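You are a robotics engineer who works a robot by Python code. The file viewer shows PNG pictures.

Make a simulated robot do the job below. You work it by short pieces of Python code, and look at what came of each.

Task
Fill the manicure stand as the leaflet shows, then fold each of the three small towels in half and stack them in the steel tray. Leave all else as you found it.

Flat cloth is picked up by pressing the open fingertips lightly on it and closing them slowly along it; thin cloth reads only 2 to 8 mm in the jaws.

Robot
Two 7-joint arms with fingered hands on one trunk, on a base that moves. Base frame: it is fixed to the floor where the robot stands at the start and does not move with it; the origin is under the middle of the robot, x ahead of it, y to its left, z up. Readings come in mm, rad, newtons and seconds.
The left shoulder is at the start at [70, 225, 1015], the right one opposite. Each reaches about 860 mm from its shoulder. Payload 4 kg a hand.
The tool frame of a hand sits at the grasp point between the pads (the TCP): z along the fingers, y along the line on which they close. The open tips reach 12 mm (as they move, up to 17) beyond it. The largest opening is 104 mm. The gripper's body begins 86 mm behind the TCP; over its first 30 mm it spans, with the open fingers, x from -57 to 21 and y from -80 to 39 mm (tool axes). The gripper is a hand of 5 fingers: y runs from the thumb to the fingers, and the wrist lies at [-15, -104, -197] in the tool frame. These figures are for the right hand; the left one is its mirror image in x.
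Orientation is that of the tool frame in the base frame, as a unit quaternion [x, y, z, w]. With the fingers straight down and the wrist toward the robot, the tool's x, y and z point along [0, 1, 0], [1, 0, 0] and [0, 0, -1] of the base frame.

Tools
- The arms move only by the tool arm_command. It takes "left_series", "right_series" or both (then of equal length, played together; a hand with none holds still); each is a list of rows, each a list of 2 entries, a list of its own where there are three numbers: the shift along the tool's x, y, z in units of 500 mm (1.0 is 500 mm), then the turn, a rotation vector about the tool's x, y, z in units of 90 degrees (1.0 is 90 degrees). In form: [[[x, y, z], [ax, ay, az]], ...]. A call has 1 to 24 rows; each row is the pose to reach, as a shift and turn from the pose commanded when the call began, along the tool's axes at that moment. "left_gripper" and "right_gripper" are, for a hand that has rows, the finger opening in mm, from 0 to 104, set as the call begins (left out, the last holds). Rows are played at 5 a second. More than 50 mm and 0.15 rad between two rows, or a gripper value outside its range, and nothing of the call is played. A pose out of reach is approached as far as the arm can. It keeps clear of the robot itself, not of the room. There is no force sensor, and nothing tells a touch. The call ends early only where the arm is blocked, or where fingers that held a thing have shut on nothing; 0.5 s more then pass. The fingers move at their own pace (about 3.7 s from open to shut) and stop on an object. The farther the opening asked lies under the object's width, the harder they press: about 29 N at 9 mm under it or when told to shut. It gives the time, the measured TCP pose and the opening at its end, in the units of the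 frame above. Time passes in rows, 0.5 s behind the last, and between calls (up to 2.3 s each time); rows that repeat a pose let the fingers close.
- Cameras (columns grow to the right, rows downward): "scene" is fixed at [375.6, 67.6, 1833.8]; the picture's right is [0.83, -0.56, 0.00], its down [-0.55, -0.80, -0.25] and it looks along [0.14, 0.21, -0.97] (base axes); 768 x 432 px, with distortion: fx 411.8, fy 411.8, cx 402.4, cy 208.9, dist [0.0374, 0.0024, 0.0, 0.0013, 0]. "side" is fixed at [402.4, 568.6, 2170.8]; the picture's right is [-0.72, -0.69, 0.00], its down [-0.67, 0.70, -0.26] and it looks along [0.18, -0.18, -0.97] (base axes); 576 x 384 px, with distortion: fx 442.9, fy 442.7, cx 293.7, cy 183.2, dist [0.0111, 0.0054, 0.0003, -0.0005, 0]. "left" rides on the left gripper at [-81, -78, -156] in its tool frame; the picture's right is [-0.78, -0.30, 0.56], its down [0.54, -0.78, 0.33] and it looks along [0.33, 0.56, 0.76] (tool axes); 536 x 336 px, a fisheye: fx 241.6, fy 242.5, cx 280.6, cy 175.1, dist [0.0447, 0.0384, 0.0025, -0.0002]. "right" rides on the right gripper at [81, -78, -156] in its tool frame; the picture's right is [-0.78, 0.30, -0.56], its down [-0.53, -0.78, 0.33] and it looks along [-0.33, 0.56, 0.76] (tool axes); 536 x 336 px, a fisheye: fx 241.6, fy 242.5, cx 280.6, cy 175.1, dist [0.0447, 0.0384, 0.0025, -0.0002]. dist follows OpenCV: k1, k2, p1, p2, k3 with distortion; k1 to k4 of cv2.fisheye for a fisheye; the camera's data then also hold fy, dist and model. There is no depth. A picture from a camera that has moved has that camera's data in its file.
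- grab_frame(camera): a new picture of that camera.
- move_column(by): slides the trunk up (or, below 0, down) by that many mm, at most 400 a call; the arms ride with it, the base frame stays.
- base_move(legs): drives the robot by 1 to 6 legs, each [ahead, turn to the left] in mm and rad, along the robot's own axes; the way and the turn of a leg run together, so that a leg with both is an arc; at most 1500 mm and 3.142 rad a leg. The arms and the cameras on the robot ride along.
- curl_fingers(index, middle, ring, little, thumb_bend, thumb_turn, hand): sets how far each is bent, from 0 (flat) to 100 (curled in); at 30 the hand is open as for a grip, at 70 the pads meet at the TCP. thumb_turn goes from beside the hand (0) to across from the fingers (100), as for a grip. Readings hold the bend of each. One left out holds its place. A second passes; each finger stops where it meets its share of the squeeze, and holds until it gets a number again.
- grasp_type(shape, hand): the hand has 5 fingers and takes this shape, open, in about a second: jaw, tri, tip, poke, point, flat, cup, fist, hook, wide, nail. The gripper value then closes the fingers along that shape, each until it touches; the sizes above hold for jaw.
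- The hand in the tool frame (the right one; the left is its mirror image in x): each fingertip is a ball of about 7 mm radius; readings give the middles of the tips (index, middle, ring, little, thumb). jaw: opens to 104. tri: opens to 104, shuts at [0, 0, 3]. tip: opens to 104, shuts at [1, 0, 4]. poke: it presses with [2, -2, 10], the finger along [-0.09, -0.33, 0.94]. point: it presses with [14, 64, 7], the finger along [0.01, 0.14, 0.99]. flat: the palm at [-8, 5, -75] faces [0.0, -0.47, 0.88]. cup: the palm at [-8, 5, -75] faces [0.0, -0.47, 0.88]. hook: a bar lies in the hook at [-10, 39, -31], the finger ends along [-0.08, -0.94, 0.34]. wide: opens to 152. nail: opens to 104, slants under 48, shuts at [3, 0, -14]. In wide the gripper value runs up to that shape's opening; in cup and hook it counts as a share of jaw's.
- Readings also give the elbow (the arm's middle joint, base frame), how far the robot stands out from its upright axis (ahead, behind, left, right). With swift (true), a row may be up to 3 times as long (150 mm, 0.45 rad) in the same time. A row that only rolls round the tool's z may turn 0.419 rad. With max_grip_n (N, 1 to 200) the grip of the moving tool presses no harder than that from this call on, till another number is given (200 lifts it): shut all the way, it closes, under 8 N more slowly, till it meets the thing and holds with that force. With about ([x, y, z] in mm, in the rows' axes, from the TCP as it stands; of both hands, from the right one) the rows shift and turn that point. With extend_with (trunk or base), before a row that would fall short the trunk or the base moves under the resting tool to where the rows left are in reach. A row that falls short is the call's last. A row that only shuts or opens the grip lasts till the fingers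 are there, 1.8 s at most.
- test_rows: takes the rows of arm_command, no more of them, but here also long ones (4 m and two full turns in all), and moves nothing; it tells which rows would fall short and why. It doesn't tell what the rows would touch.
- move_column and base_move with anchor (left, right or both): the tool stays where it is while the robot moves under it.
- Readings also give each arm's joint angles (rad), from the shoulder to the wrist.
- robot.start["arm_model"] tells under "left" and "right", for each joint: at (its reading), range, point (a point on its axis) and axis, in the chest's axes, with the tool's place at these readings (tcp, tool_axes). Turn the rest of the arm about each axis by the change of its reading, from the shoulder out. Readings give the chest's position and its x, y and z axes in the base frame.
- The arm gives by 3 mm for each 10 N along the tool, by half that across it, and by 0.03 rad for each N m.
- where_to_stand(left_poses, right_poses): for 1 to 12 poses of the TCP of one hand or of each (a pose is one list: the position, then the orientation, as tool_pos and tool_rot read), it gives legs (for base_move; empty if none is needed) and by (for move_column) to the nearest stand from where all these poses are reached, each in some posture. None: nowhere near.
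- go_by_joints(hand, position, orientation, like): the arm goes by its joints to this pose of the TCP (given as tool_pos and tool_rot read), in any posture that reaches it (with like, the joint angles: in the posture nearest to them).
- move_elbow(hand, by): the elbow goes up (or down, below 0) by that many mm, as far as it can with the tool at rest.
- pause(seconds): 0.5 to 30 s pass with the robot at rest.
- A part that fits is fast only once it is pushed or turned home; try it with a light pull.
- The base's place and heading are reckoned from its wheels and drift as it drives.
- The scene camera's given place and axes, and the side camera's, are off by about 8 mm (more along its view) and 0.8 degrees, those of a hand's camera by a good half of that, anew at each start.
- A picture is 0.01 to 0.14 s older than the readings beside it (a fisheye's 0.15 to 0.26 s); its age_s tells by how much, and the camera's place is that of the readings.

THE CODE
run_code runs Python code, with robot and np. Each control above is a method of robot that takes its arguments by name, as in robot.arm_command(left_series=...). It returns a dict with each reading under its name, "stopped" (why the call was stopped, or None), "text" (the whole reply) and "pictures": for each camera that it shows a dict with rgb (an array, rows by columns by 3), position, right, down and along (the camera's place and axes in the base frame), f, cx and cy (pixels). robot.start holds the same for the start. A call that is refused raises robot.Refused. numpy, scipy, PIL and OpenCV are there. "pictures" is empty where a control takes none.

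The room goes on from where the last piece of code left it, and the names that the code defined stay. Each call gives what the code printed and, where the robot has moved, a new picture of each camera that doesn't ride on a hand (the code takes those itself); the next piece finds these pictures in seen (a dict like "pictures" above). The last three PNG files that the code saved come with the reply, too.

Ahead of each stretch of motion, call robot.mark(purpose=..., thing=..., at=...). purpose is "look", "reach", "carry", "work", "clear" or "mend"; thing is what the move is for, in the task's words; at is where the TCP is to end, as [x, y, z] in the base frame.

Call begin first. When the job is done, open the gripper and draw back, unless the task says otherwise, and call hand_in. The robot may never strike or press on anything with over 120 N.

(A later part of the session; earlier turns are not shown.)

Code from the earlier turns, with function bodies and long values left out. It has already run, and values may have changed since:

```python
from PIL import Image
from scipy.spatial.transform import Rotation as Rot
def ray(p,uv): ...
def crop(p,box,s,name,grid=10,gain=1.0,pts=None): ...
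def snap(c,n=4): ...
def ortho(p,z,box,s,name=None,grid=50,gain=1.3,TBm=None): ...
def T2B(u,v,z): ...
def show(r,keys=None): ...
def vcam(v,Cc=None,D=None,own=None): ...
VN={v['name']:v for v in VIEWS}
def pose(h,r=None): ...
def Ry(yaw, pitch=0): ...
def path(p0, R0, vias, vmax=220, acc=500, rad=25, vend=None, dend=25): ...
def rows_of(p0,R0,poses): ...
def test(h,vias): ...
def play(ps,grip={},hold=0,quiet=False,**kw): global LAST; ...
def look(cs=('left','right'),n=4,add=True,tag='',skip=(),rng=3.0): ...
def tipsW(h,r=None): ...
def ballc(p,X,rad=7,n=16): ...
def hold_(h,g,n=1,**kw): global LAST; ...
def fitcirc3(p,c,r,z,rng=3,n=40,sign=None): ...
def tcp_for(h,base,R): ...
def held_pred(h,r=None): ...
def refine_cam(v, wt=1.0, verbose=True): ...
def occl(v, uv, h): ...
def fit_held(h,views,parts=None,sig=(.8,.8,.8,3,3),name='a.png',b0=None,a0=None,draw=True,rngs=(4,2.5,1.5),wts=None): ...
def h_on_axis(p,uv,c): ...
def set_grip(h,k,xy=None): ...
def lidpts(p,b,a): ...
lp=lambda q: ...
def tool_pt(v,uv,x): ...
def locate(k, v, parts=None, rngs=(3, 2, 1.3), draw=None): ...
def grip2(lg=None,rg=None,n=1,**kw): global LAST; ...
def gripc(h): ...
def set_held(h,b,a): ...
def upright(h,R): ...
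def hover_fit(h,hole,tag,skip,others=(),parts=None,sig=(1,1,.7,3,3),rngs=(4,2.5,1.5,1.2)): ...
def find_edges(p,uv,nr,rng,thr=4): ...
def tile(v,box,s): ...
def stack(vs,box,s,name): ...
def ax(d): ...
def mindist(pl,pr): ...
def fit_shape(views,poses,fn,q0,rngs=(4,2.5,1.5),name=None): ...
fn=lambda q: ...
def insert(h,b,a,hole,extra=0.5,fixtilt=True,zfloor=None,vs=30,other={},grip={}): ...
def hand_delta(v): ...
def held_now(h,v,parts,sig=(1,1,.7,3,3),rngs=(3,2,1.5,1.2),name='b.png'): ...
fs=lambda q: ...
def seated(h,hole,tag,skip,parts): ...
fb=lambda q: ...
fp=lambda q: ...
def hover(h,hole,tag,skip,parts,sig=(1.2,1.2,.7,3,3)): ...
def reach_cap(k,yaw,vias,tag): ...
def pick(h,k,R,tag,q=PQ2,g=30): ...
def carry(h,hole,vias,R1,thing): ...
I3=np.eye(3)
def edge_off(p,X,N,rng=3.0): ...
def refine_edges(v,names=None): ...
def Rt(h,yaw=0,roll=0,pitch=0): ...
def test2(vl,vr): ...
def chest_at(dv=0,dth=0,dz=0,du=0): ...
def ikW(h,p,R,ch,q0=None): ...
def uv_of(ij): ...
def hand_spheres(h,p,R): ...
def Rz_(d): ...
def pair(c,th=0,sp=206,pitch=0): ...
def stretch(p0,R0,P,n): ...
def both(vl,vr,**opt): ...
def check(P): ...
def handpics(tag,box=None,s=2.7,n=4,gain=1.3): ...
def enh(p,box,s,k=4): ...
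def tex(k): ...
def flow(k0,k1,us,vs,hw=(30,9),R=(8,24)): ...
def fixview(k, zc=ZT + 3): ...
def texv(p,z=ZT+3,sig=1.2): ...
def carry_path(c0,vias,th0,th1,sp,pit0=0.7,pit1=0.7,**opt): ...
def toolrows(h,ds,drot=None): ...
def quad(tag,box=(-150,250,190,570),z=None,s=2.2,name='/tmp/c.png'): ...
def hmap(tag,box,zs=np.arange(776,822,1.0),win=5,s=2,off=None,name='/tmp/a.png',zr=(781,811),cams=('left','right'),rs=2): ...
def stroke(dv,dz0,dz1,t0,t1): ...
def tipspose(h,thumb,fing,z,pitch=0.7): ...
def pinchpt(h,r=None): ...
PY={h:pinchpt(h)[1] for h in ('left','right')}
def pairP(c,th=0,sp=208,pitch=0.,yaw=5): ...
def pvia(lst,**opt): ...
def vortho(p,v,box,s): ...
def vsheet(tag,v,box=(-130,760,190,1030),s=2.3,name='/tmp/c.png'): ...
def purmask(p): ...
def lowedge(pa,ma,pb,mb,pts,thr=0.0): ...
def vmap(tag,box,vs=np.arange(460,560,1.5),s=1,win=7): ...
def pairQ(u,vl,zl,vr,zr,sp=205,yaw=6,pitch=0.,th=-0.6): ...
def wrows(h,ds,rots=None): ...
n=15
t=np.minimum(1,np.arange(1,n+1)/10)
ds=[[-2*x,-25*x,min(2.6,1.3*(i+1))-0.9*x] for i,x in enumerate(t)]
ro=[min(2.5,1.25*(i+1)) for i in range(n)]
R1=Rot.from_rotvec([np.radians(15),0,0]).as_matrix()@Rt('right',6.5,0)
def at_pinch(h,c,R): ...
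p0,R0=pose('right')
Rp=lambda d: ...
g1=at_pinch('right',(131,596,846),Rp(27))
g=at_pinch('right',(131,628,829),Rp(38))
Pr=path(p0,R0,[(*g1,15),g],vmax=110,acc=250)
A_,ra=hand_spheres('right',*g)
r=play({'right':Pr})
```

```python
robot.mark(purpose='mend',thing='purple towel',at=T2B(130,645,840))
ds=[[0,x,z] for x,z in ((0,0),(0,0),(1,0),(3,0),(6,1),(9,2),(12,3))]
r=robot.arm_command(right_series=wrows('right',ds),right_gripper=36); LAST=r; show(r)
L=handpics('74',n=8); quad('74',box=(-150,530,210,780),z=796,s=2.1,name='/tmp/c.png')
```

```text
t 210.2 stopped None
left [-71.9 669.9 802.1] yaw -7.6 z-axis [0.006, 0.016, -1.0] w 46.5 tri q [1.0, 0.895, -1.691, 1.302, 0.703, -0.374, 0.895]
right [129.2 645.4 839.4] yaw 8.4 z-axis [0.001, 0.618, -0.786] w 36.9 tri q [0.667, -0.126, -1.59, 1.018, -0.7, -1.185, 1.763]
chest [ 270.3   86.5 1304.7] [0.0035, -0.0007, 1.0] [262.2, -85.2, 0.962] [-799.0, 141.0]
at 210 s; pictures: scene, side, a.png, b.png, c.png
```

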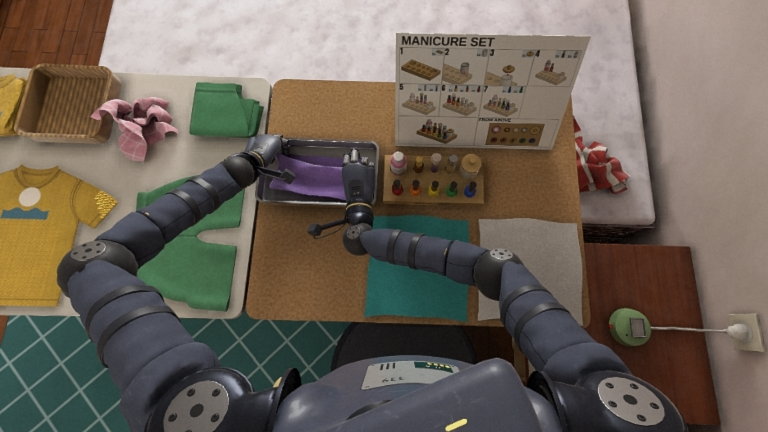

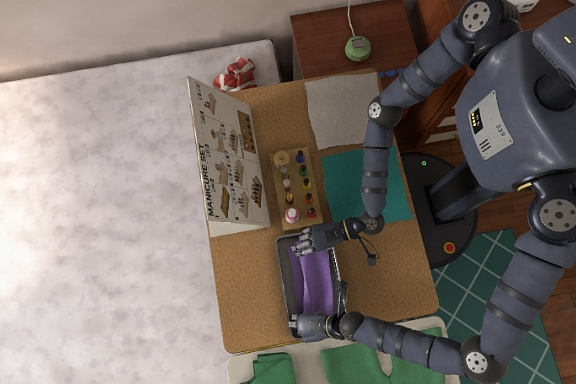

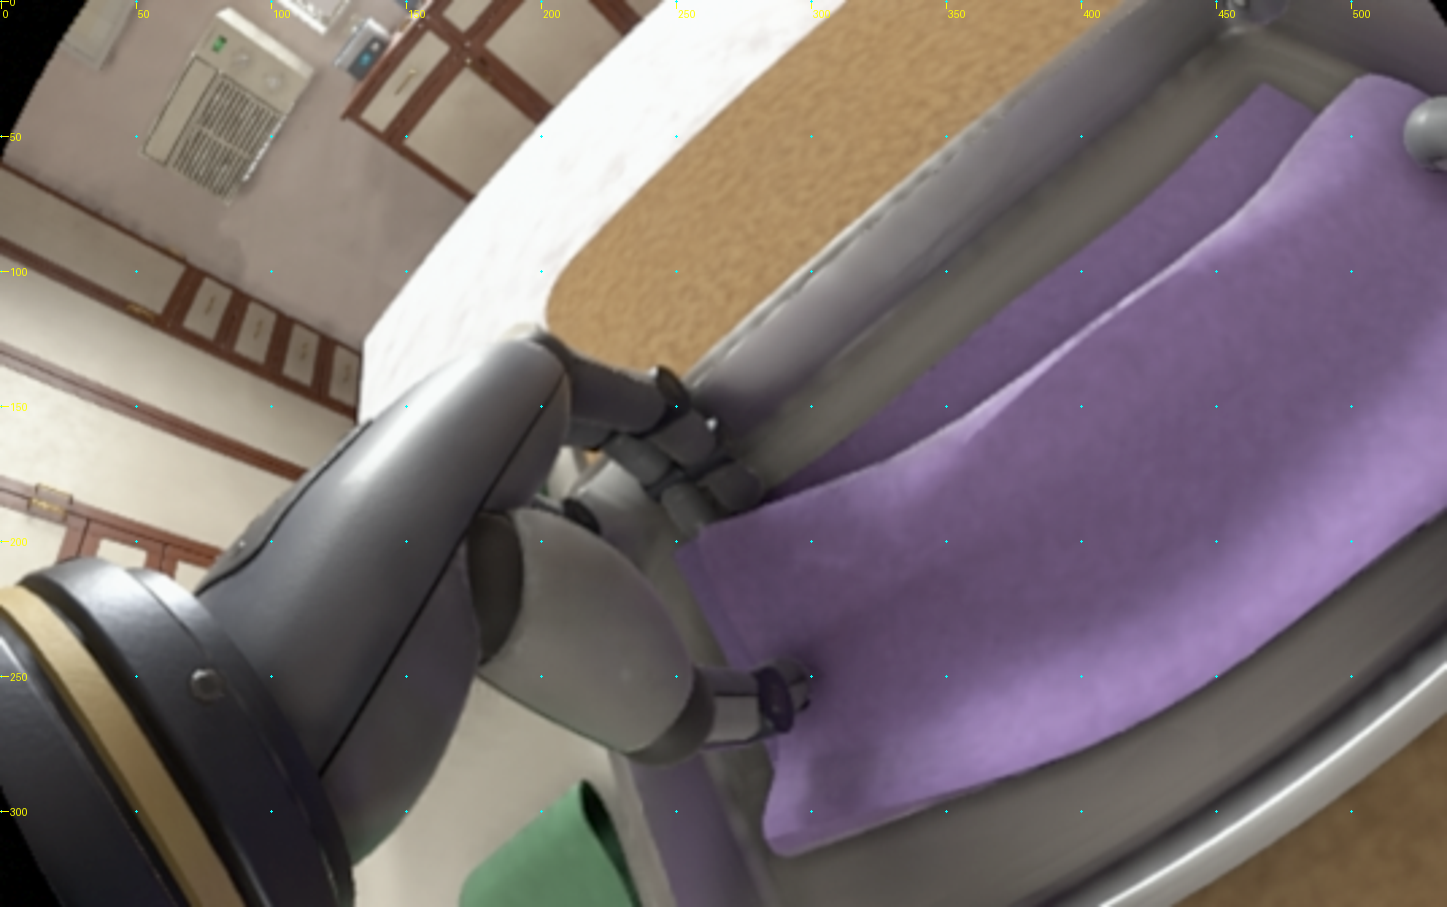

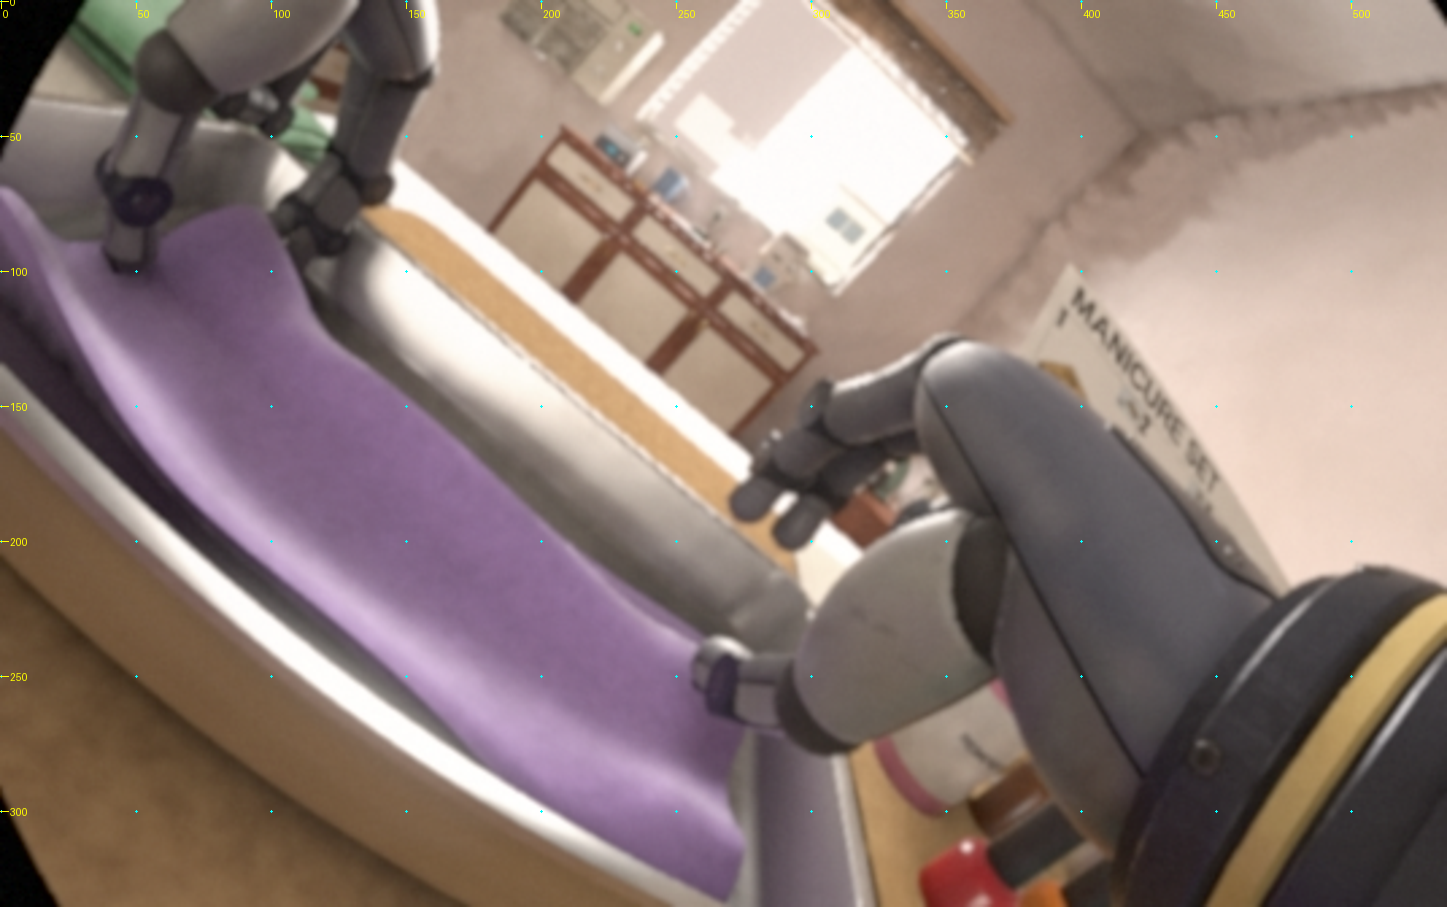

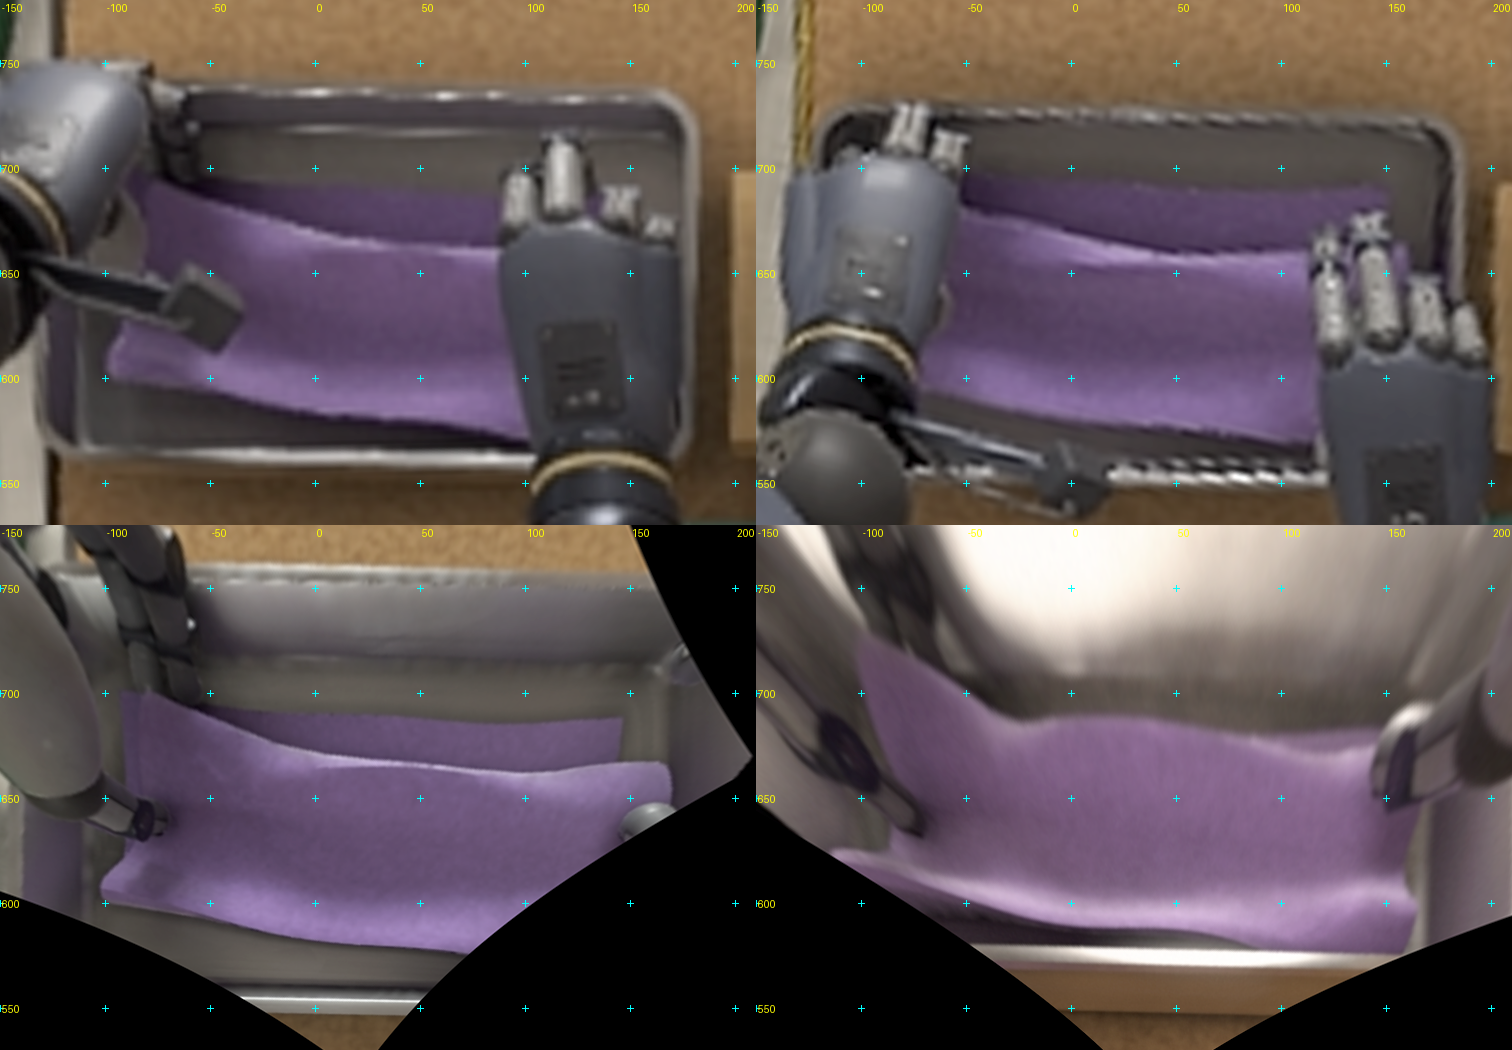

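```python
L=handpics('74',n=16)
bx=(-130,550,180,730)
f,H,c1=hmap('74',bx,zs=np.arange(780,825,1.),zr=(782,818),name='/tmp/c.png',win=4)
vs_=range(570,705,8)
print('v  ',' '.join(map(str,vs_)))
for u in (-90,-70,-50,-25,0,25,50,75,95,110,125,140):
    print(f'{u:3d}',' '.join(f'{f(u,v):.0f}' if np.isfinite(f(u,v)) else ' - ' for v in vs_))
look(['scene','side'],n=12,add=False,tag='74')
pl,pr,ps,pd=[vcam(VN[k+'74']) for k in ('left','right','scene','side')]
# end line of the top layer: cross the left camera's outline with the side camera's
for q in [(690,545),(780,497),(880,462),(970,412),(1060,347),(1150,283),(1240,212),(1300,135),(1350,85),(1375,74)]:
    d=ray(pl,np.array(q)/2.7-.5); print(q,[ (pl['position']+d*(z-pl['position'][2])/d[2]).round(0).tolist() for z in (796,806,816)])
A=ortho(pd,805,(-130,600,190,720),4.6,None,20,1.6,TBm=I3); B=ortho(ps,805,(-130,600,190,720),4.6,None,20,1.6,TBm=I3); C2=ortho(pl,805,(-130,600,190,720),4.6,None,20,1.3,TBm=I3)
S=Image.new('RGB',(A.size[0],A.size[1]*3)); [S.paste(x,(0,i*A.size[1])) for i,x in enumerate((A,B,C2))]; S.save('/tmp/d.png')
```

```text
v   570 578 586 594 602 610 618 626 634 642 650 658 666 674 682 690 698
-90  -   -   -   -   -   -   -   -  781  -   -   -   -   -  805 805  - 
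-70  -   -   -   -  815  -   -   -   -   -   -  804 811  -  816  -   - 
-50  -   -  798 808  -  796 796 794 794  -   -  809 810 813  -   -   - 
-25 805 794 805 805 798  -  795 795 795 797 802 808 805 805  -   -   - 
  0 824 797 804 800 797 795 795 796 797 823 810 810 810  -  821 807  - 
 25 821  -  805 800  -  795 795  -   -  805 820 820  -  815 814 796  - 
 50 821 806 806 800 795 795 795  -   -  806  -   -   -  822 822 794  - 
 75 790 788 801 798  -  795 797 798 823 809 810 811  -  824 809 792  - 
 95  -   -   -  788 798  -  797 798 805 810 811 811  -   -  790 790  - 
110  -   -   -   -  805  -   -  821  -  803  -  811  -  815 792 792 803
125  -   -   -   -   -  799  -   -   -   -   -  802 802  -  792 792 781
140  -   -   -   -   -   -  794 795  -   -   -   -   -  820 793 792 781
(690, 545) [[-86.0, 699.0, 796.0], [-80.0, 691.0, 806.0], [-75.0, 684.0, 816.0]]
(780, 497) [[-51.0, 691.0, 796.0], [-48.0, 683.0, 806.0], [-45.0, 676.0, 816.0]]
(880, 462) [[-21.0, 677.0, 796.0], [-20.0, 671.0, 806.0], [-19.0, 665.0, 816.0]]
(970, 412) [[7.0, 671.0, 796.0], [6.0, 665.0, 806.0], [6.0, 659.0, 816.0]]
(1060, 347) [[37.0, 668.0, 796.0], [34.0, 662.0, 806.0], [32.0, 656.0, 816.0]]
(1150, 283) [[67.0, 664.0, 796.0], [63.0, 659.0, 806.0], [58.0, 653.0, 816.0]]
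(1240, 212) [[101.0, 662.0, 796.0], [94.0, 656.0, 806.0], [87.0, 651.0, 816.0]]
(1300, 135) [[134.0, 667.0, 796.0], [125.0, 661.0, 806.0], [116.0, 655.0, 816.0]]
(1350, 85) [[160.0, 668.0, 796.0], [149.0, 662.0, 806.0], [139.0, 656.0, 816.0]]
(1375, 74) [[168.0, 665.0, 796.0], [157.0, 659.0, 806.0], [146.0, 653.0, 816.0]]
at 210 s; pictures: b.png, c.png, d.png
```

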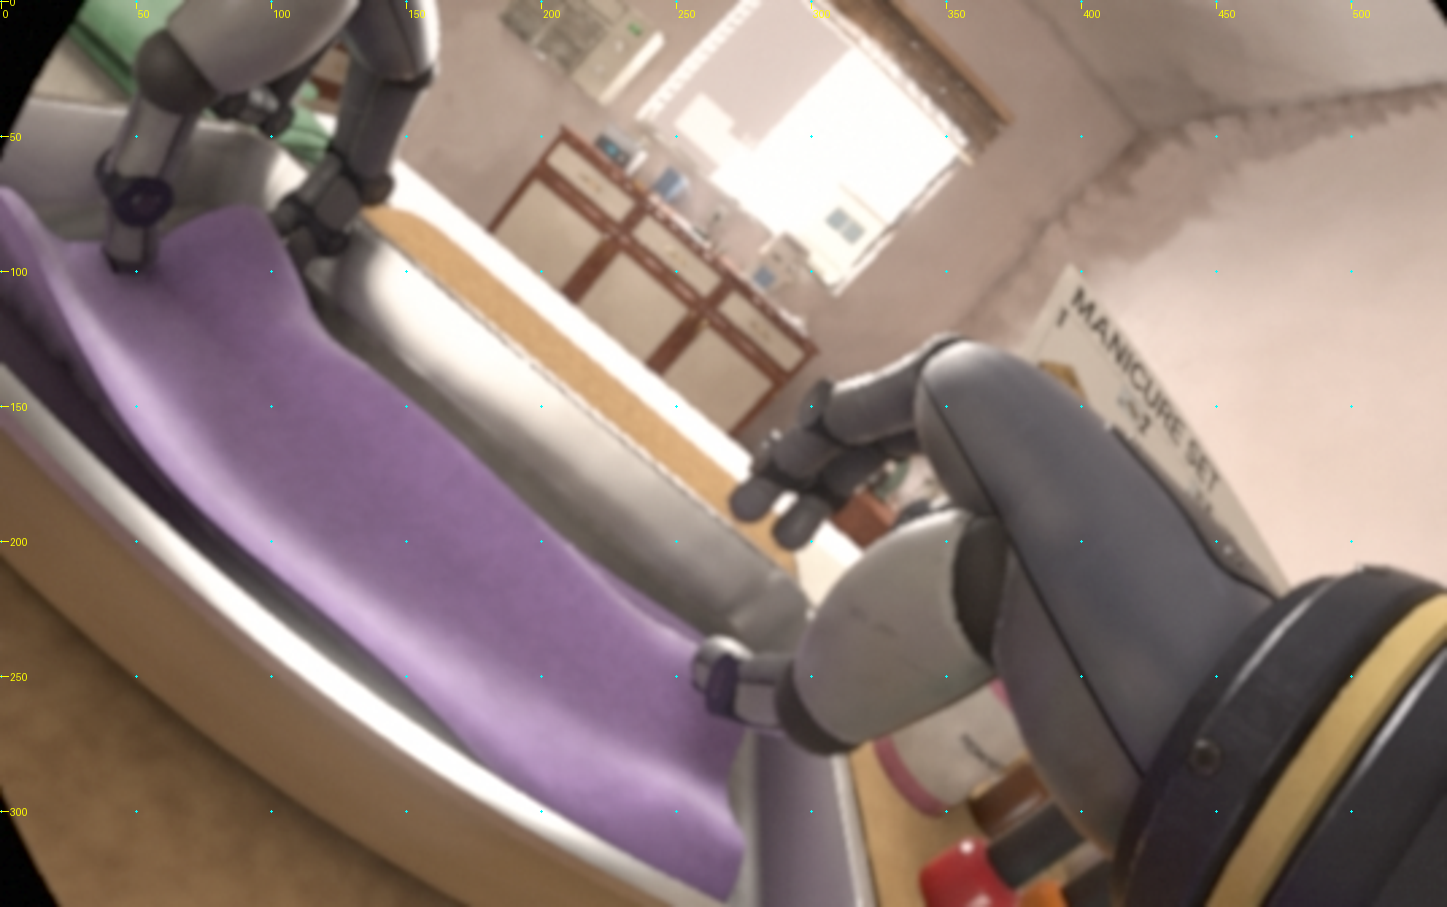

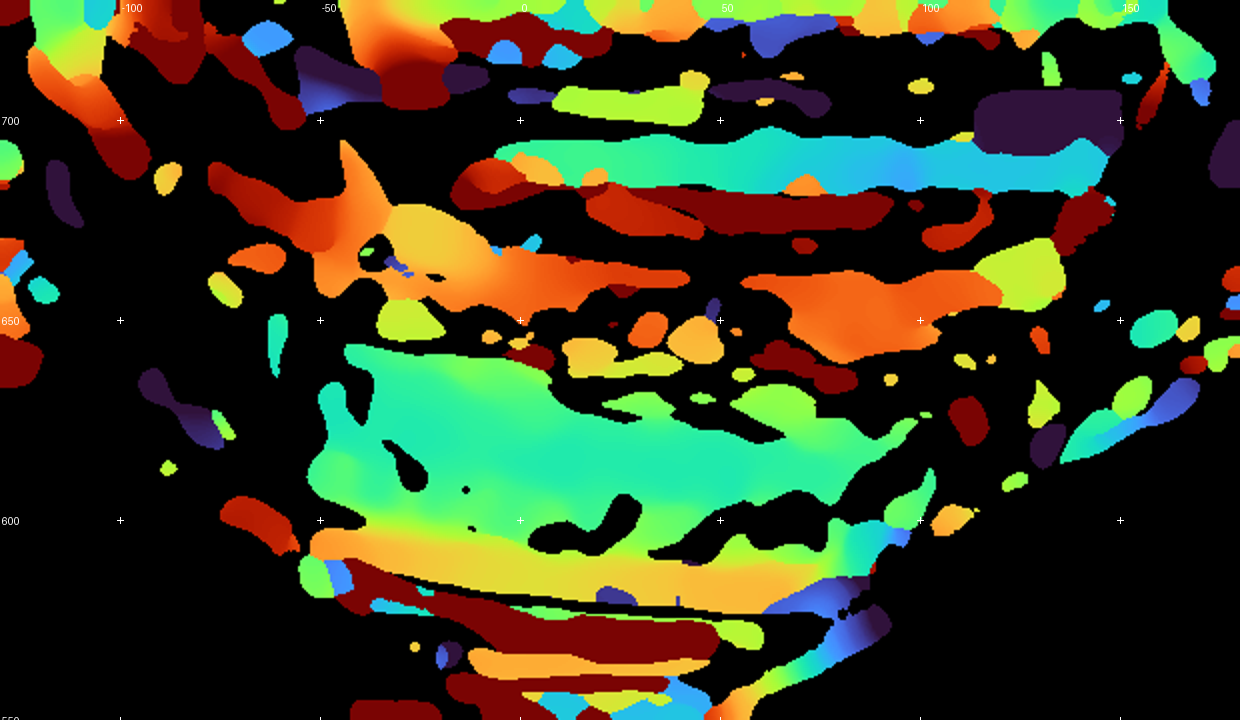

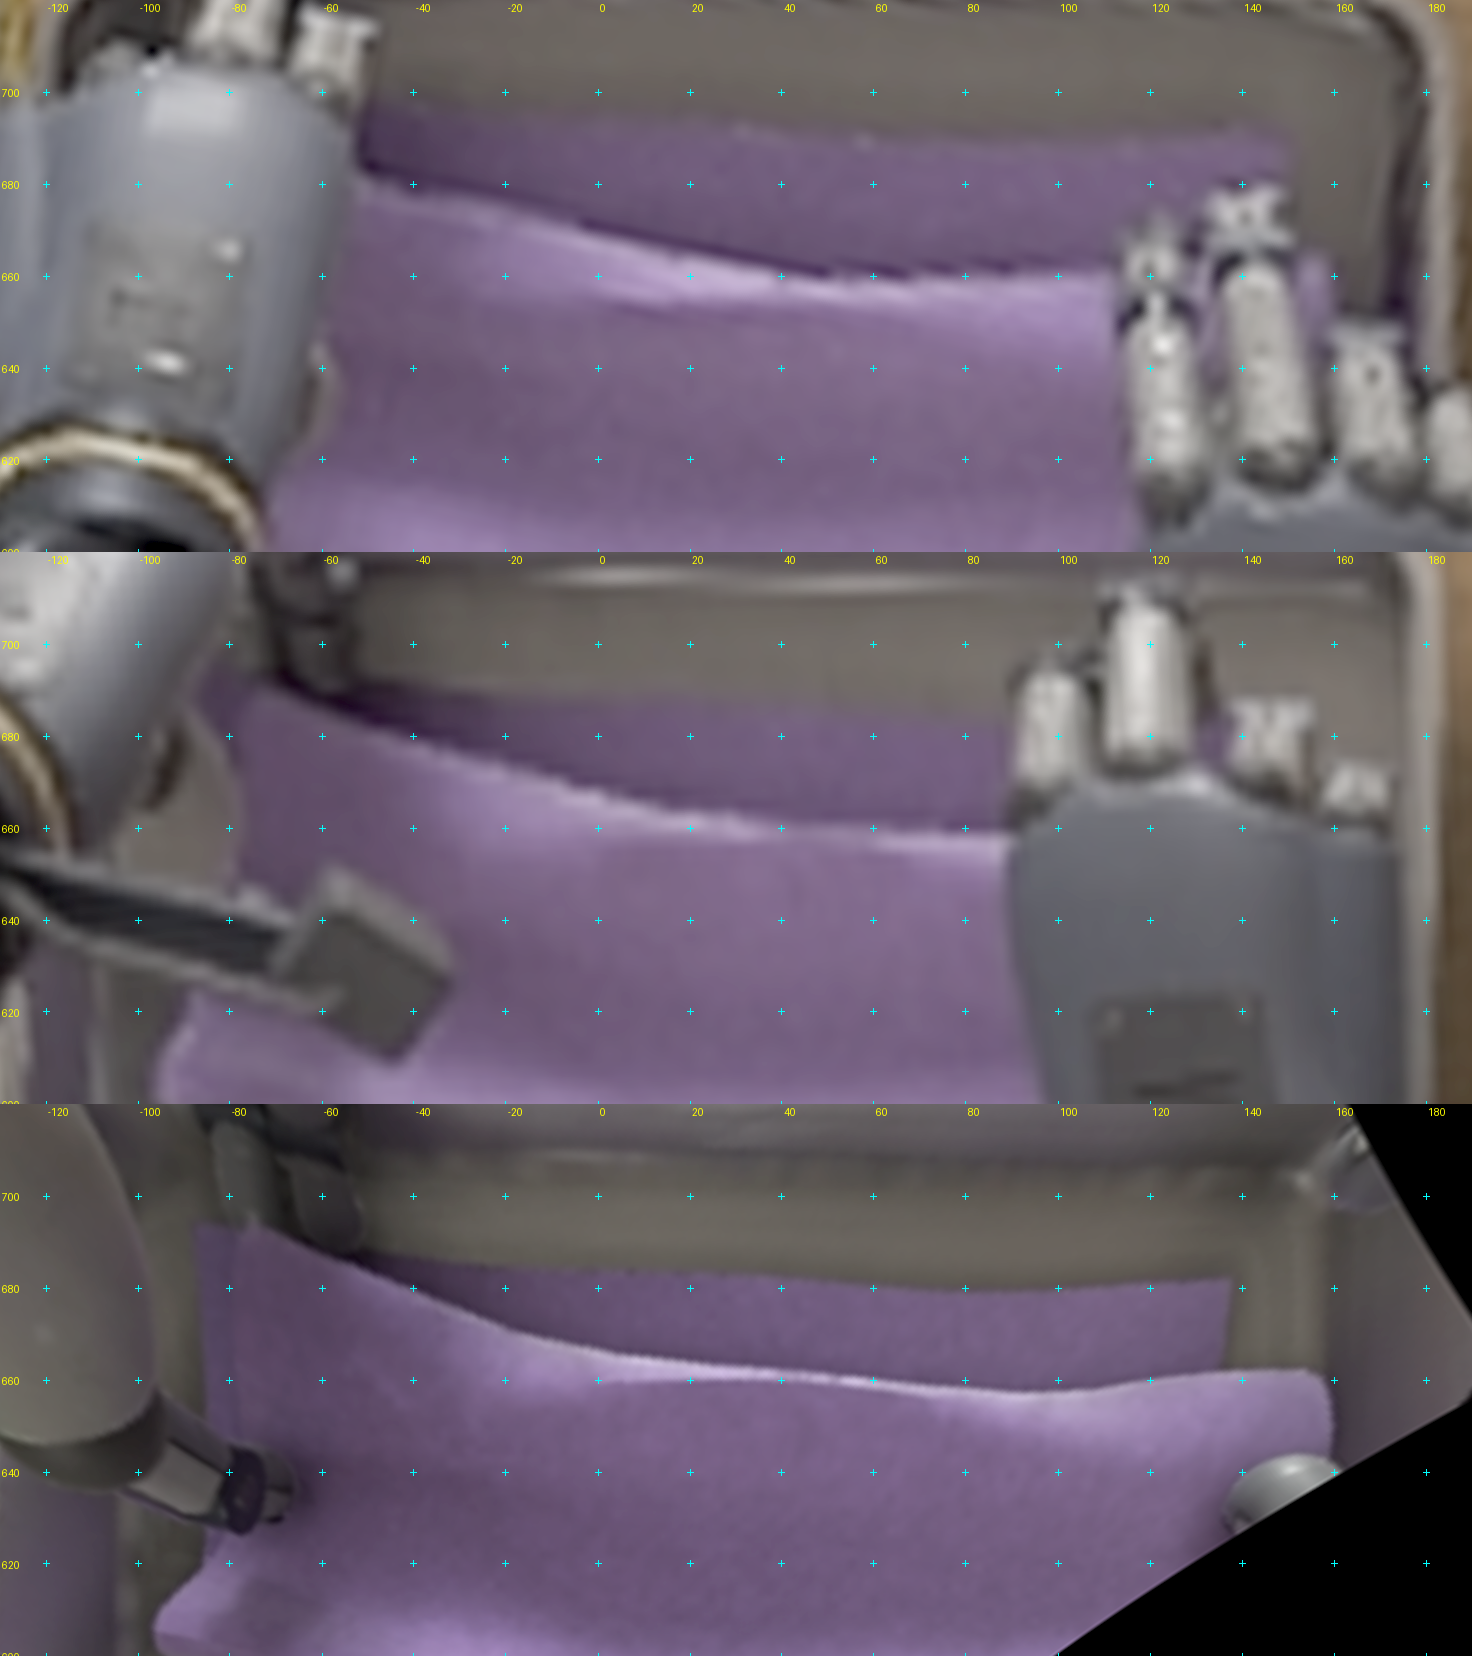

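```python
def Ryt(yaw,tilt=0.7):
    R=Ry(yaw); return Rot.from_rotvec(-R[:,0]*np.radians(tilt)).as_matrix()@R
for yaw in (90,80,70):
    R1=Ryt(yaw); print(yaw,R1[:,1].round(3), test('right',[((100,635,860),Ryt(45,15)),((85,622,830),R1),((85,598,801),R1),((85,675,801),R1)]).split('\n')[0][:300])
p0,R0=pose('right'); R1=Ryt(90)
Pr=path(p0,R0,[((86,624,842),R1,25),((86,622,801),R1)],vmax=230,acc=500,vend=30,dend=10)
print(len(Pr),mindist([pose('left')],Pr)); print(robot.test_rows(right_series=rows_of(p0,R0,Pr))['text'][:300])
obs=np.array([[236,656,870],[235,596,855],[281,595,855],[287,655,875]])
for p,R in Pr:
    A_,ra=hand_spheres('right',p,R); print(p.round(0),round((np.linalg.norm(A_[:,None]-obs[None],axis=2)-ra[:,None]-22).min()),(p+R@[0,-42,3]).round(0))
```

```text
90 [-1.  0.  0.] right hand would fall short: row 4 (row 4: the arm would meet the robot's body; short by 61.0 mm and 0.0 rad; the last pose is in reach with the trunk moved by -150.0 mm; with extend_with the robot looks for a place from which the rows are in reach)
80 [-1.   0.2  0. ] right hand would fall short: row 4 (row 4: the arm would meet the robot's body; short by 42.0 mm and 0.0 rad; the last pose is in reach with the trunk moved by -100.0 mm; with extend_with the robot looks for a place from which the rows are in reach)
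70 [-0.9  0.3  0. ] right hand would fall short: row 4 (row 4: the arm would meet the robot's body; short by 25.0 mm and 0.0 rad; the last pose is in reach with the trunk moved by -50.0 mm; with extend_with the robot looks for a place from which the rows are in reach)
17 [92 98 98 96 92 87 83 78 72 67 62 56 53 58 67 71 74]
right hand would fall short: row 16, 17 (row 16: the arm would meet the robot's body; short by 8.0 mm and 0.0 rad; the last pose is in reach with the trunk moved by -150.0 mm; with extend_with the robot looks for a place from which the rows are in reach)
right fingertips at the last pose, as now ben
[128. 645. 839.] 41 [134. 614. 812.]
[126. 644. 840.] 41 [135. 612. 813.]
[122. 642. 840.] 42 [136. 611. 815.]
[119. 640. 840.] 44 [137. 610. 817.]
[115. 638. 840.] 47 [138. 610. 820.]
[112. 637. 840.] 51 [138. 610. 822.]
[108. 635. 841.] 54 [138. 611. 825.]
[104. 633. 841.] 57 [138. 612. 827.]
[101. 631. 841.] 62 [137. 614. 829.]
[ 97. 629. 841.] 67 [136. 616. 832.]
[ 93. 628. 842.] 69 [134. 618. 834.]
[ 90. 626. 842.] 73 [131. 621. 836.]
[ 87. 625. 841.] 76 [129. 623. 837.]
[ 86. 623. 829.] 69 [128. 623. 825.]
[ 86. 623. 812.] 57 [128. 623. 808.]
[ 86. 622. 806.] 54 [128. 622. 802.]
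[ 86. 622. 801.] 50 [128. 622. 797.]
at 210 s; pictures: scene, side
```

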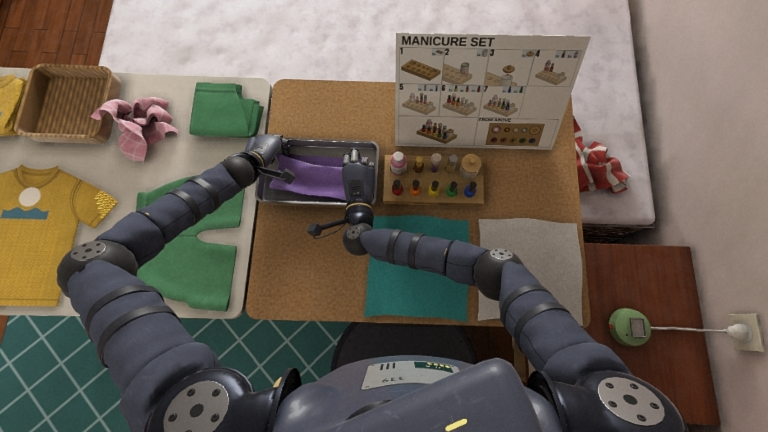

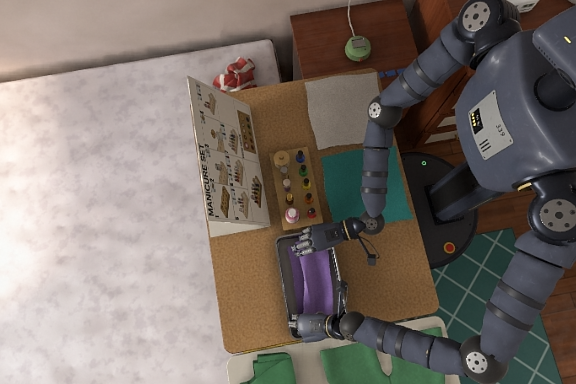

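```python
import inspect
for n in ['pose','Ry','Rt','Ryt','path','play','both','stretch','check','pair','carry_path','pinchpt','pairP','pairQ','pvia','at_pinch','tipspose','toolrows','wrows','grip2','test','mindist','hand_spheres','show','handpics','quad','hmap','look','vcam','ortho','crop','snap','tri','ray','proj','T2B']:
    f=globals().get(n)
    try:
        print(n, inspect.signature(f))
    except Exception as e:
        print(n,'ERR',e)
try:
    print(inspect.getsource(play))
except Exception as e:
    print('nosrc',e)
print(pose('left'),pose('right'))
print(LAST['text'])
```

```text
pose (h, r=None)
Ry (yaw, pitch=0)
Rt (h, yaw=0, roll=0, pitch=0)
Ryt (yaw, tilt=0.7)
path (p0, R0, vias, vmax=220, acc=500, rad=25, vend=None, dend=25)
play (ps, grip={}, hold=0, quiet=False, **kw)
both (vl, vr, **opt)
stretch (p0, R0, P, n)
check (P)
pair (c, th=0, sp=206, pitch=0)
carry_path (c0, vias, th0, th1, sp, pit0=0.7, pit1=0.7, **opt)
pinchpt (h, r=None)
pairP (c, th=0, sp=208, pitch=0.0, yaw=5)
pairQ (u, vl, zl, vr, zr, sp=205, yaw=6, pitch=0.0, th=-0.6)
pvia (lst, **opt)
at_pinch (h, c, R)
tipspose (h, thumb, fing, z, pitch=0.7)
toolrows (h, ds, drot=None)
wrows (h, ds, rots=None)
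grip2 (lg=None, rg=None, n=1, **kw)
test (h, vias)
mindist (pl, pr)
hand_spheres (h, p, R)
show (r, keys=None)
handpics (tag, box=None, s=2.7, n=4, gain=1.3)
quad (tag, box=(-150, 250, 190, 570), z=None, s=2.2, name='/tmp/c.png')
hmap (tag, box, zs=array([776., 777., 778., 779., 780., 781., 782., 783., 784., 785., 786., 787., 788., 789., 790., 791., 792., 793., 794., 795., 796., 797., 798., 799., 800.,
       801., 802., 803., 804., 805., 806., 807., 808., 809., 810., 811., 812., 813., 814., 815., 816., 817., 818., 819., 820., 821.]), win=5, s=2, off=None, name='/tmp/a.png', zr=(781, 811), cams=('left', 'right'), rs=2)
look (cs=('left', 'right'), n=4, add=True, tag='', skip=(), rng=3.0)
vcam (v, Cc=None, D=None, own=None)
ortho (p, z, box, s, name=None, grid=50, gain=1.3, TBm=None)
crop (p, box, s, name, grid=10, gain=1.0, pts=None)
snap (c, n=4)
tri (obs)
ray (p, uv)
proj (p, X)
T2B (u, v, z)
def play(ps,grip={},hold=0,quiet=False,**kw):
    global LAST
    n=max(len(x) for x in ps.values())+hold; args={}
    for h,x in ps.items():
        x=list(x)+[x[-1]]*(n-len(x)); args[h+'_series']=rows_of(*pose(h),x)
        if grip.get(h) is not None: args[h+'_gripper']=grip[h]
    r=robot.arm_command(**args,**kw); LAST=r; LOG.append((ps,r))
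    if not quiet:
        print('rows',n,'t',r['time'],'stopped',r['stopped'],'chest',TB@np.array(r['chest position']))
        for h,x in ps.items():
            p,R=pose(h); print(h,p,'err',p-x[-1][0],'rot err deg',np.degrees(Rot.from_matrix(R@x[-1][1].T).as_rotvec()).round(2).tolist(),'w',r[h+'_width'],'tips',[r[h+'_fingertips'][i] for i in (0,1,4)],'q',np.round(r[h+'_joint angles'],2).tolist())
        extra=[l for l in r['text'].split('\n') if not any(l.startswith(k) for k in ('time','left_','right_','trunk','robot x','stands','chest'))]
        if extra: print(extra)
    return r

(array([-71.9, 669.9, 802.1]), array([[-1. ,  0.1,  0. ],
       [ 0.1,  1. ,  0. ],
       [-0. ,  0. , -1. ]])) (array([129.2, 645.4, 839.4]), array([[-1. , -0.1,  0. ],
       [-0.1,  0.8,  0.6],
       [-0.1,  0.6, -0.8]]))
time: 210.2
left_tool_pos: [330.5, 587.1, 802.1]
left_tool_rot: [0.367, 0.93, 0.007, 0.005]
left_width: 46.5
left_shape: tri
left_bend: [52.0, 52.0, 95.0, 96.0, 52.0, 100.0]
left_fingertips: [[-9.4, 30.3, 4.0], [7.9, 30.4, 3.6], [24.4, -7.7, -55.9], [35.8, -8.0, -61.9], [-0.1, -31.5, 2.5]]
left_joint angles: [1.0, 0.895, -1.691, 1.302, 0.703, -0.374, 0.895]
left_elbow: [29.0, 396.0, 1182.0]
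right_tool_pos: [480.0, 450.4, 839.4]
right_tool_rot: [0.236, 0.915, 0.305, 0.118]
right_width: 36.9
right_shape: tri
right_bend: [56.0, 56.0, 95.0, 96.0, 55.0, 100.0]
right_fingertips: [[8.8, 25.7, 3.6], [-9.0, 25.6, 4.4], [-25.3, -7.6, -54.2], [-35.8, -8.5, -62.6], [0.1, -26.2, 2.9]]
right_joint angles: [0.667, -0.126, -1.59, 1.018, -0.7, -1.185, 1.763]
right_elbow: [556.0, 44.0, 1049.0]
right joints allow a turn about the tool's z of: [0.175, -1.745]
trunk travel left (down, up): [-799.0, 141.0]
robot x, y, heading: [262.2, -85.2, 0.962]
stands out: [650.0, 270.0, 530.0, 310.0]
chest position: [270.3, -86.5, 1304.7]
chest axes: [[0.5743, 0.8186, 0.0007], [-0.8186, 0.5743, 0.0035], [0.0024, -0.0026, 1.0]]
at 210 s; pictures: none, as the robot has not moved
```

```python
handpics('z1')
quad('z1',box=(-150,530,210,750),z=797,s=2.6)
```

```text
at 210 s; pictures: a.png, b.png, c.png
```

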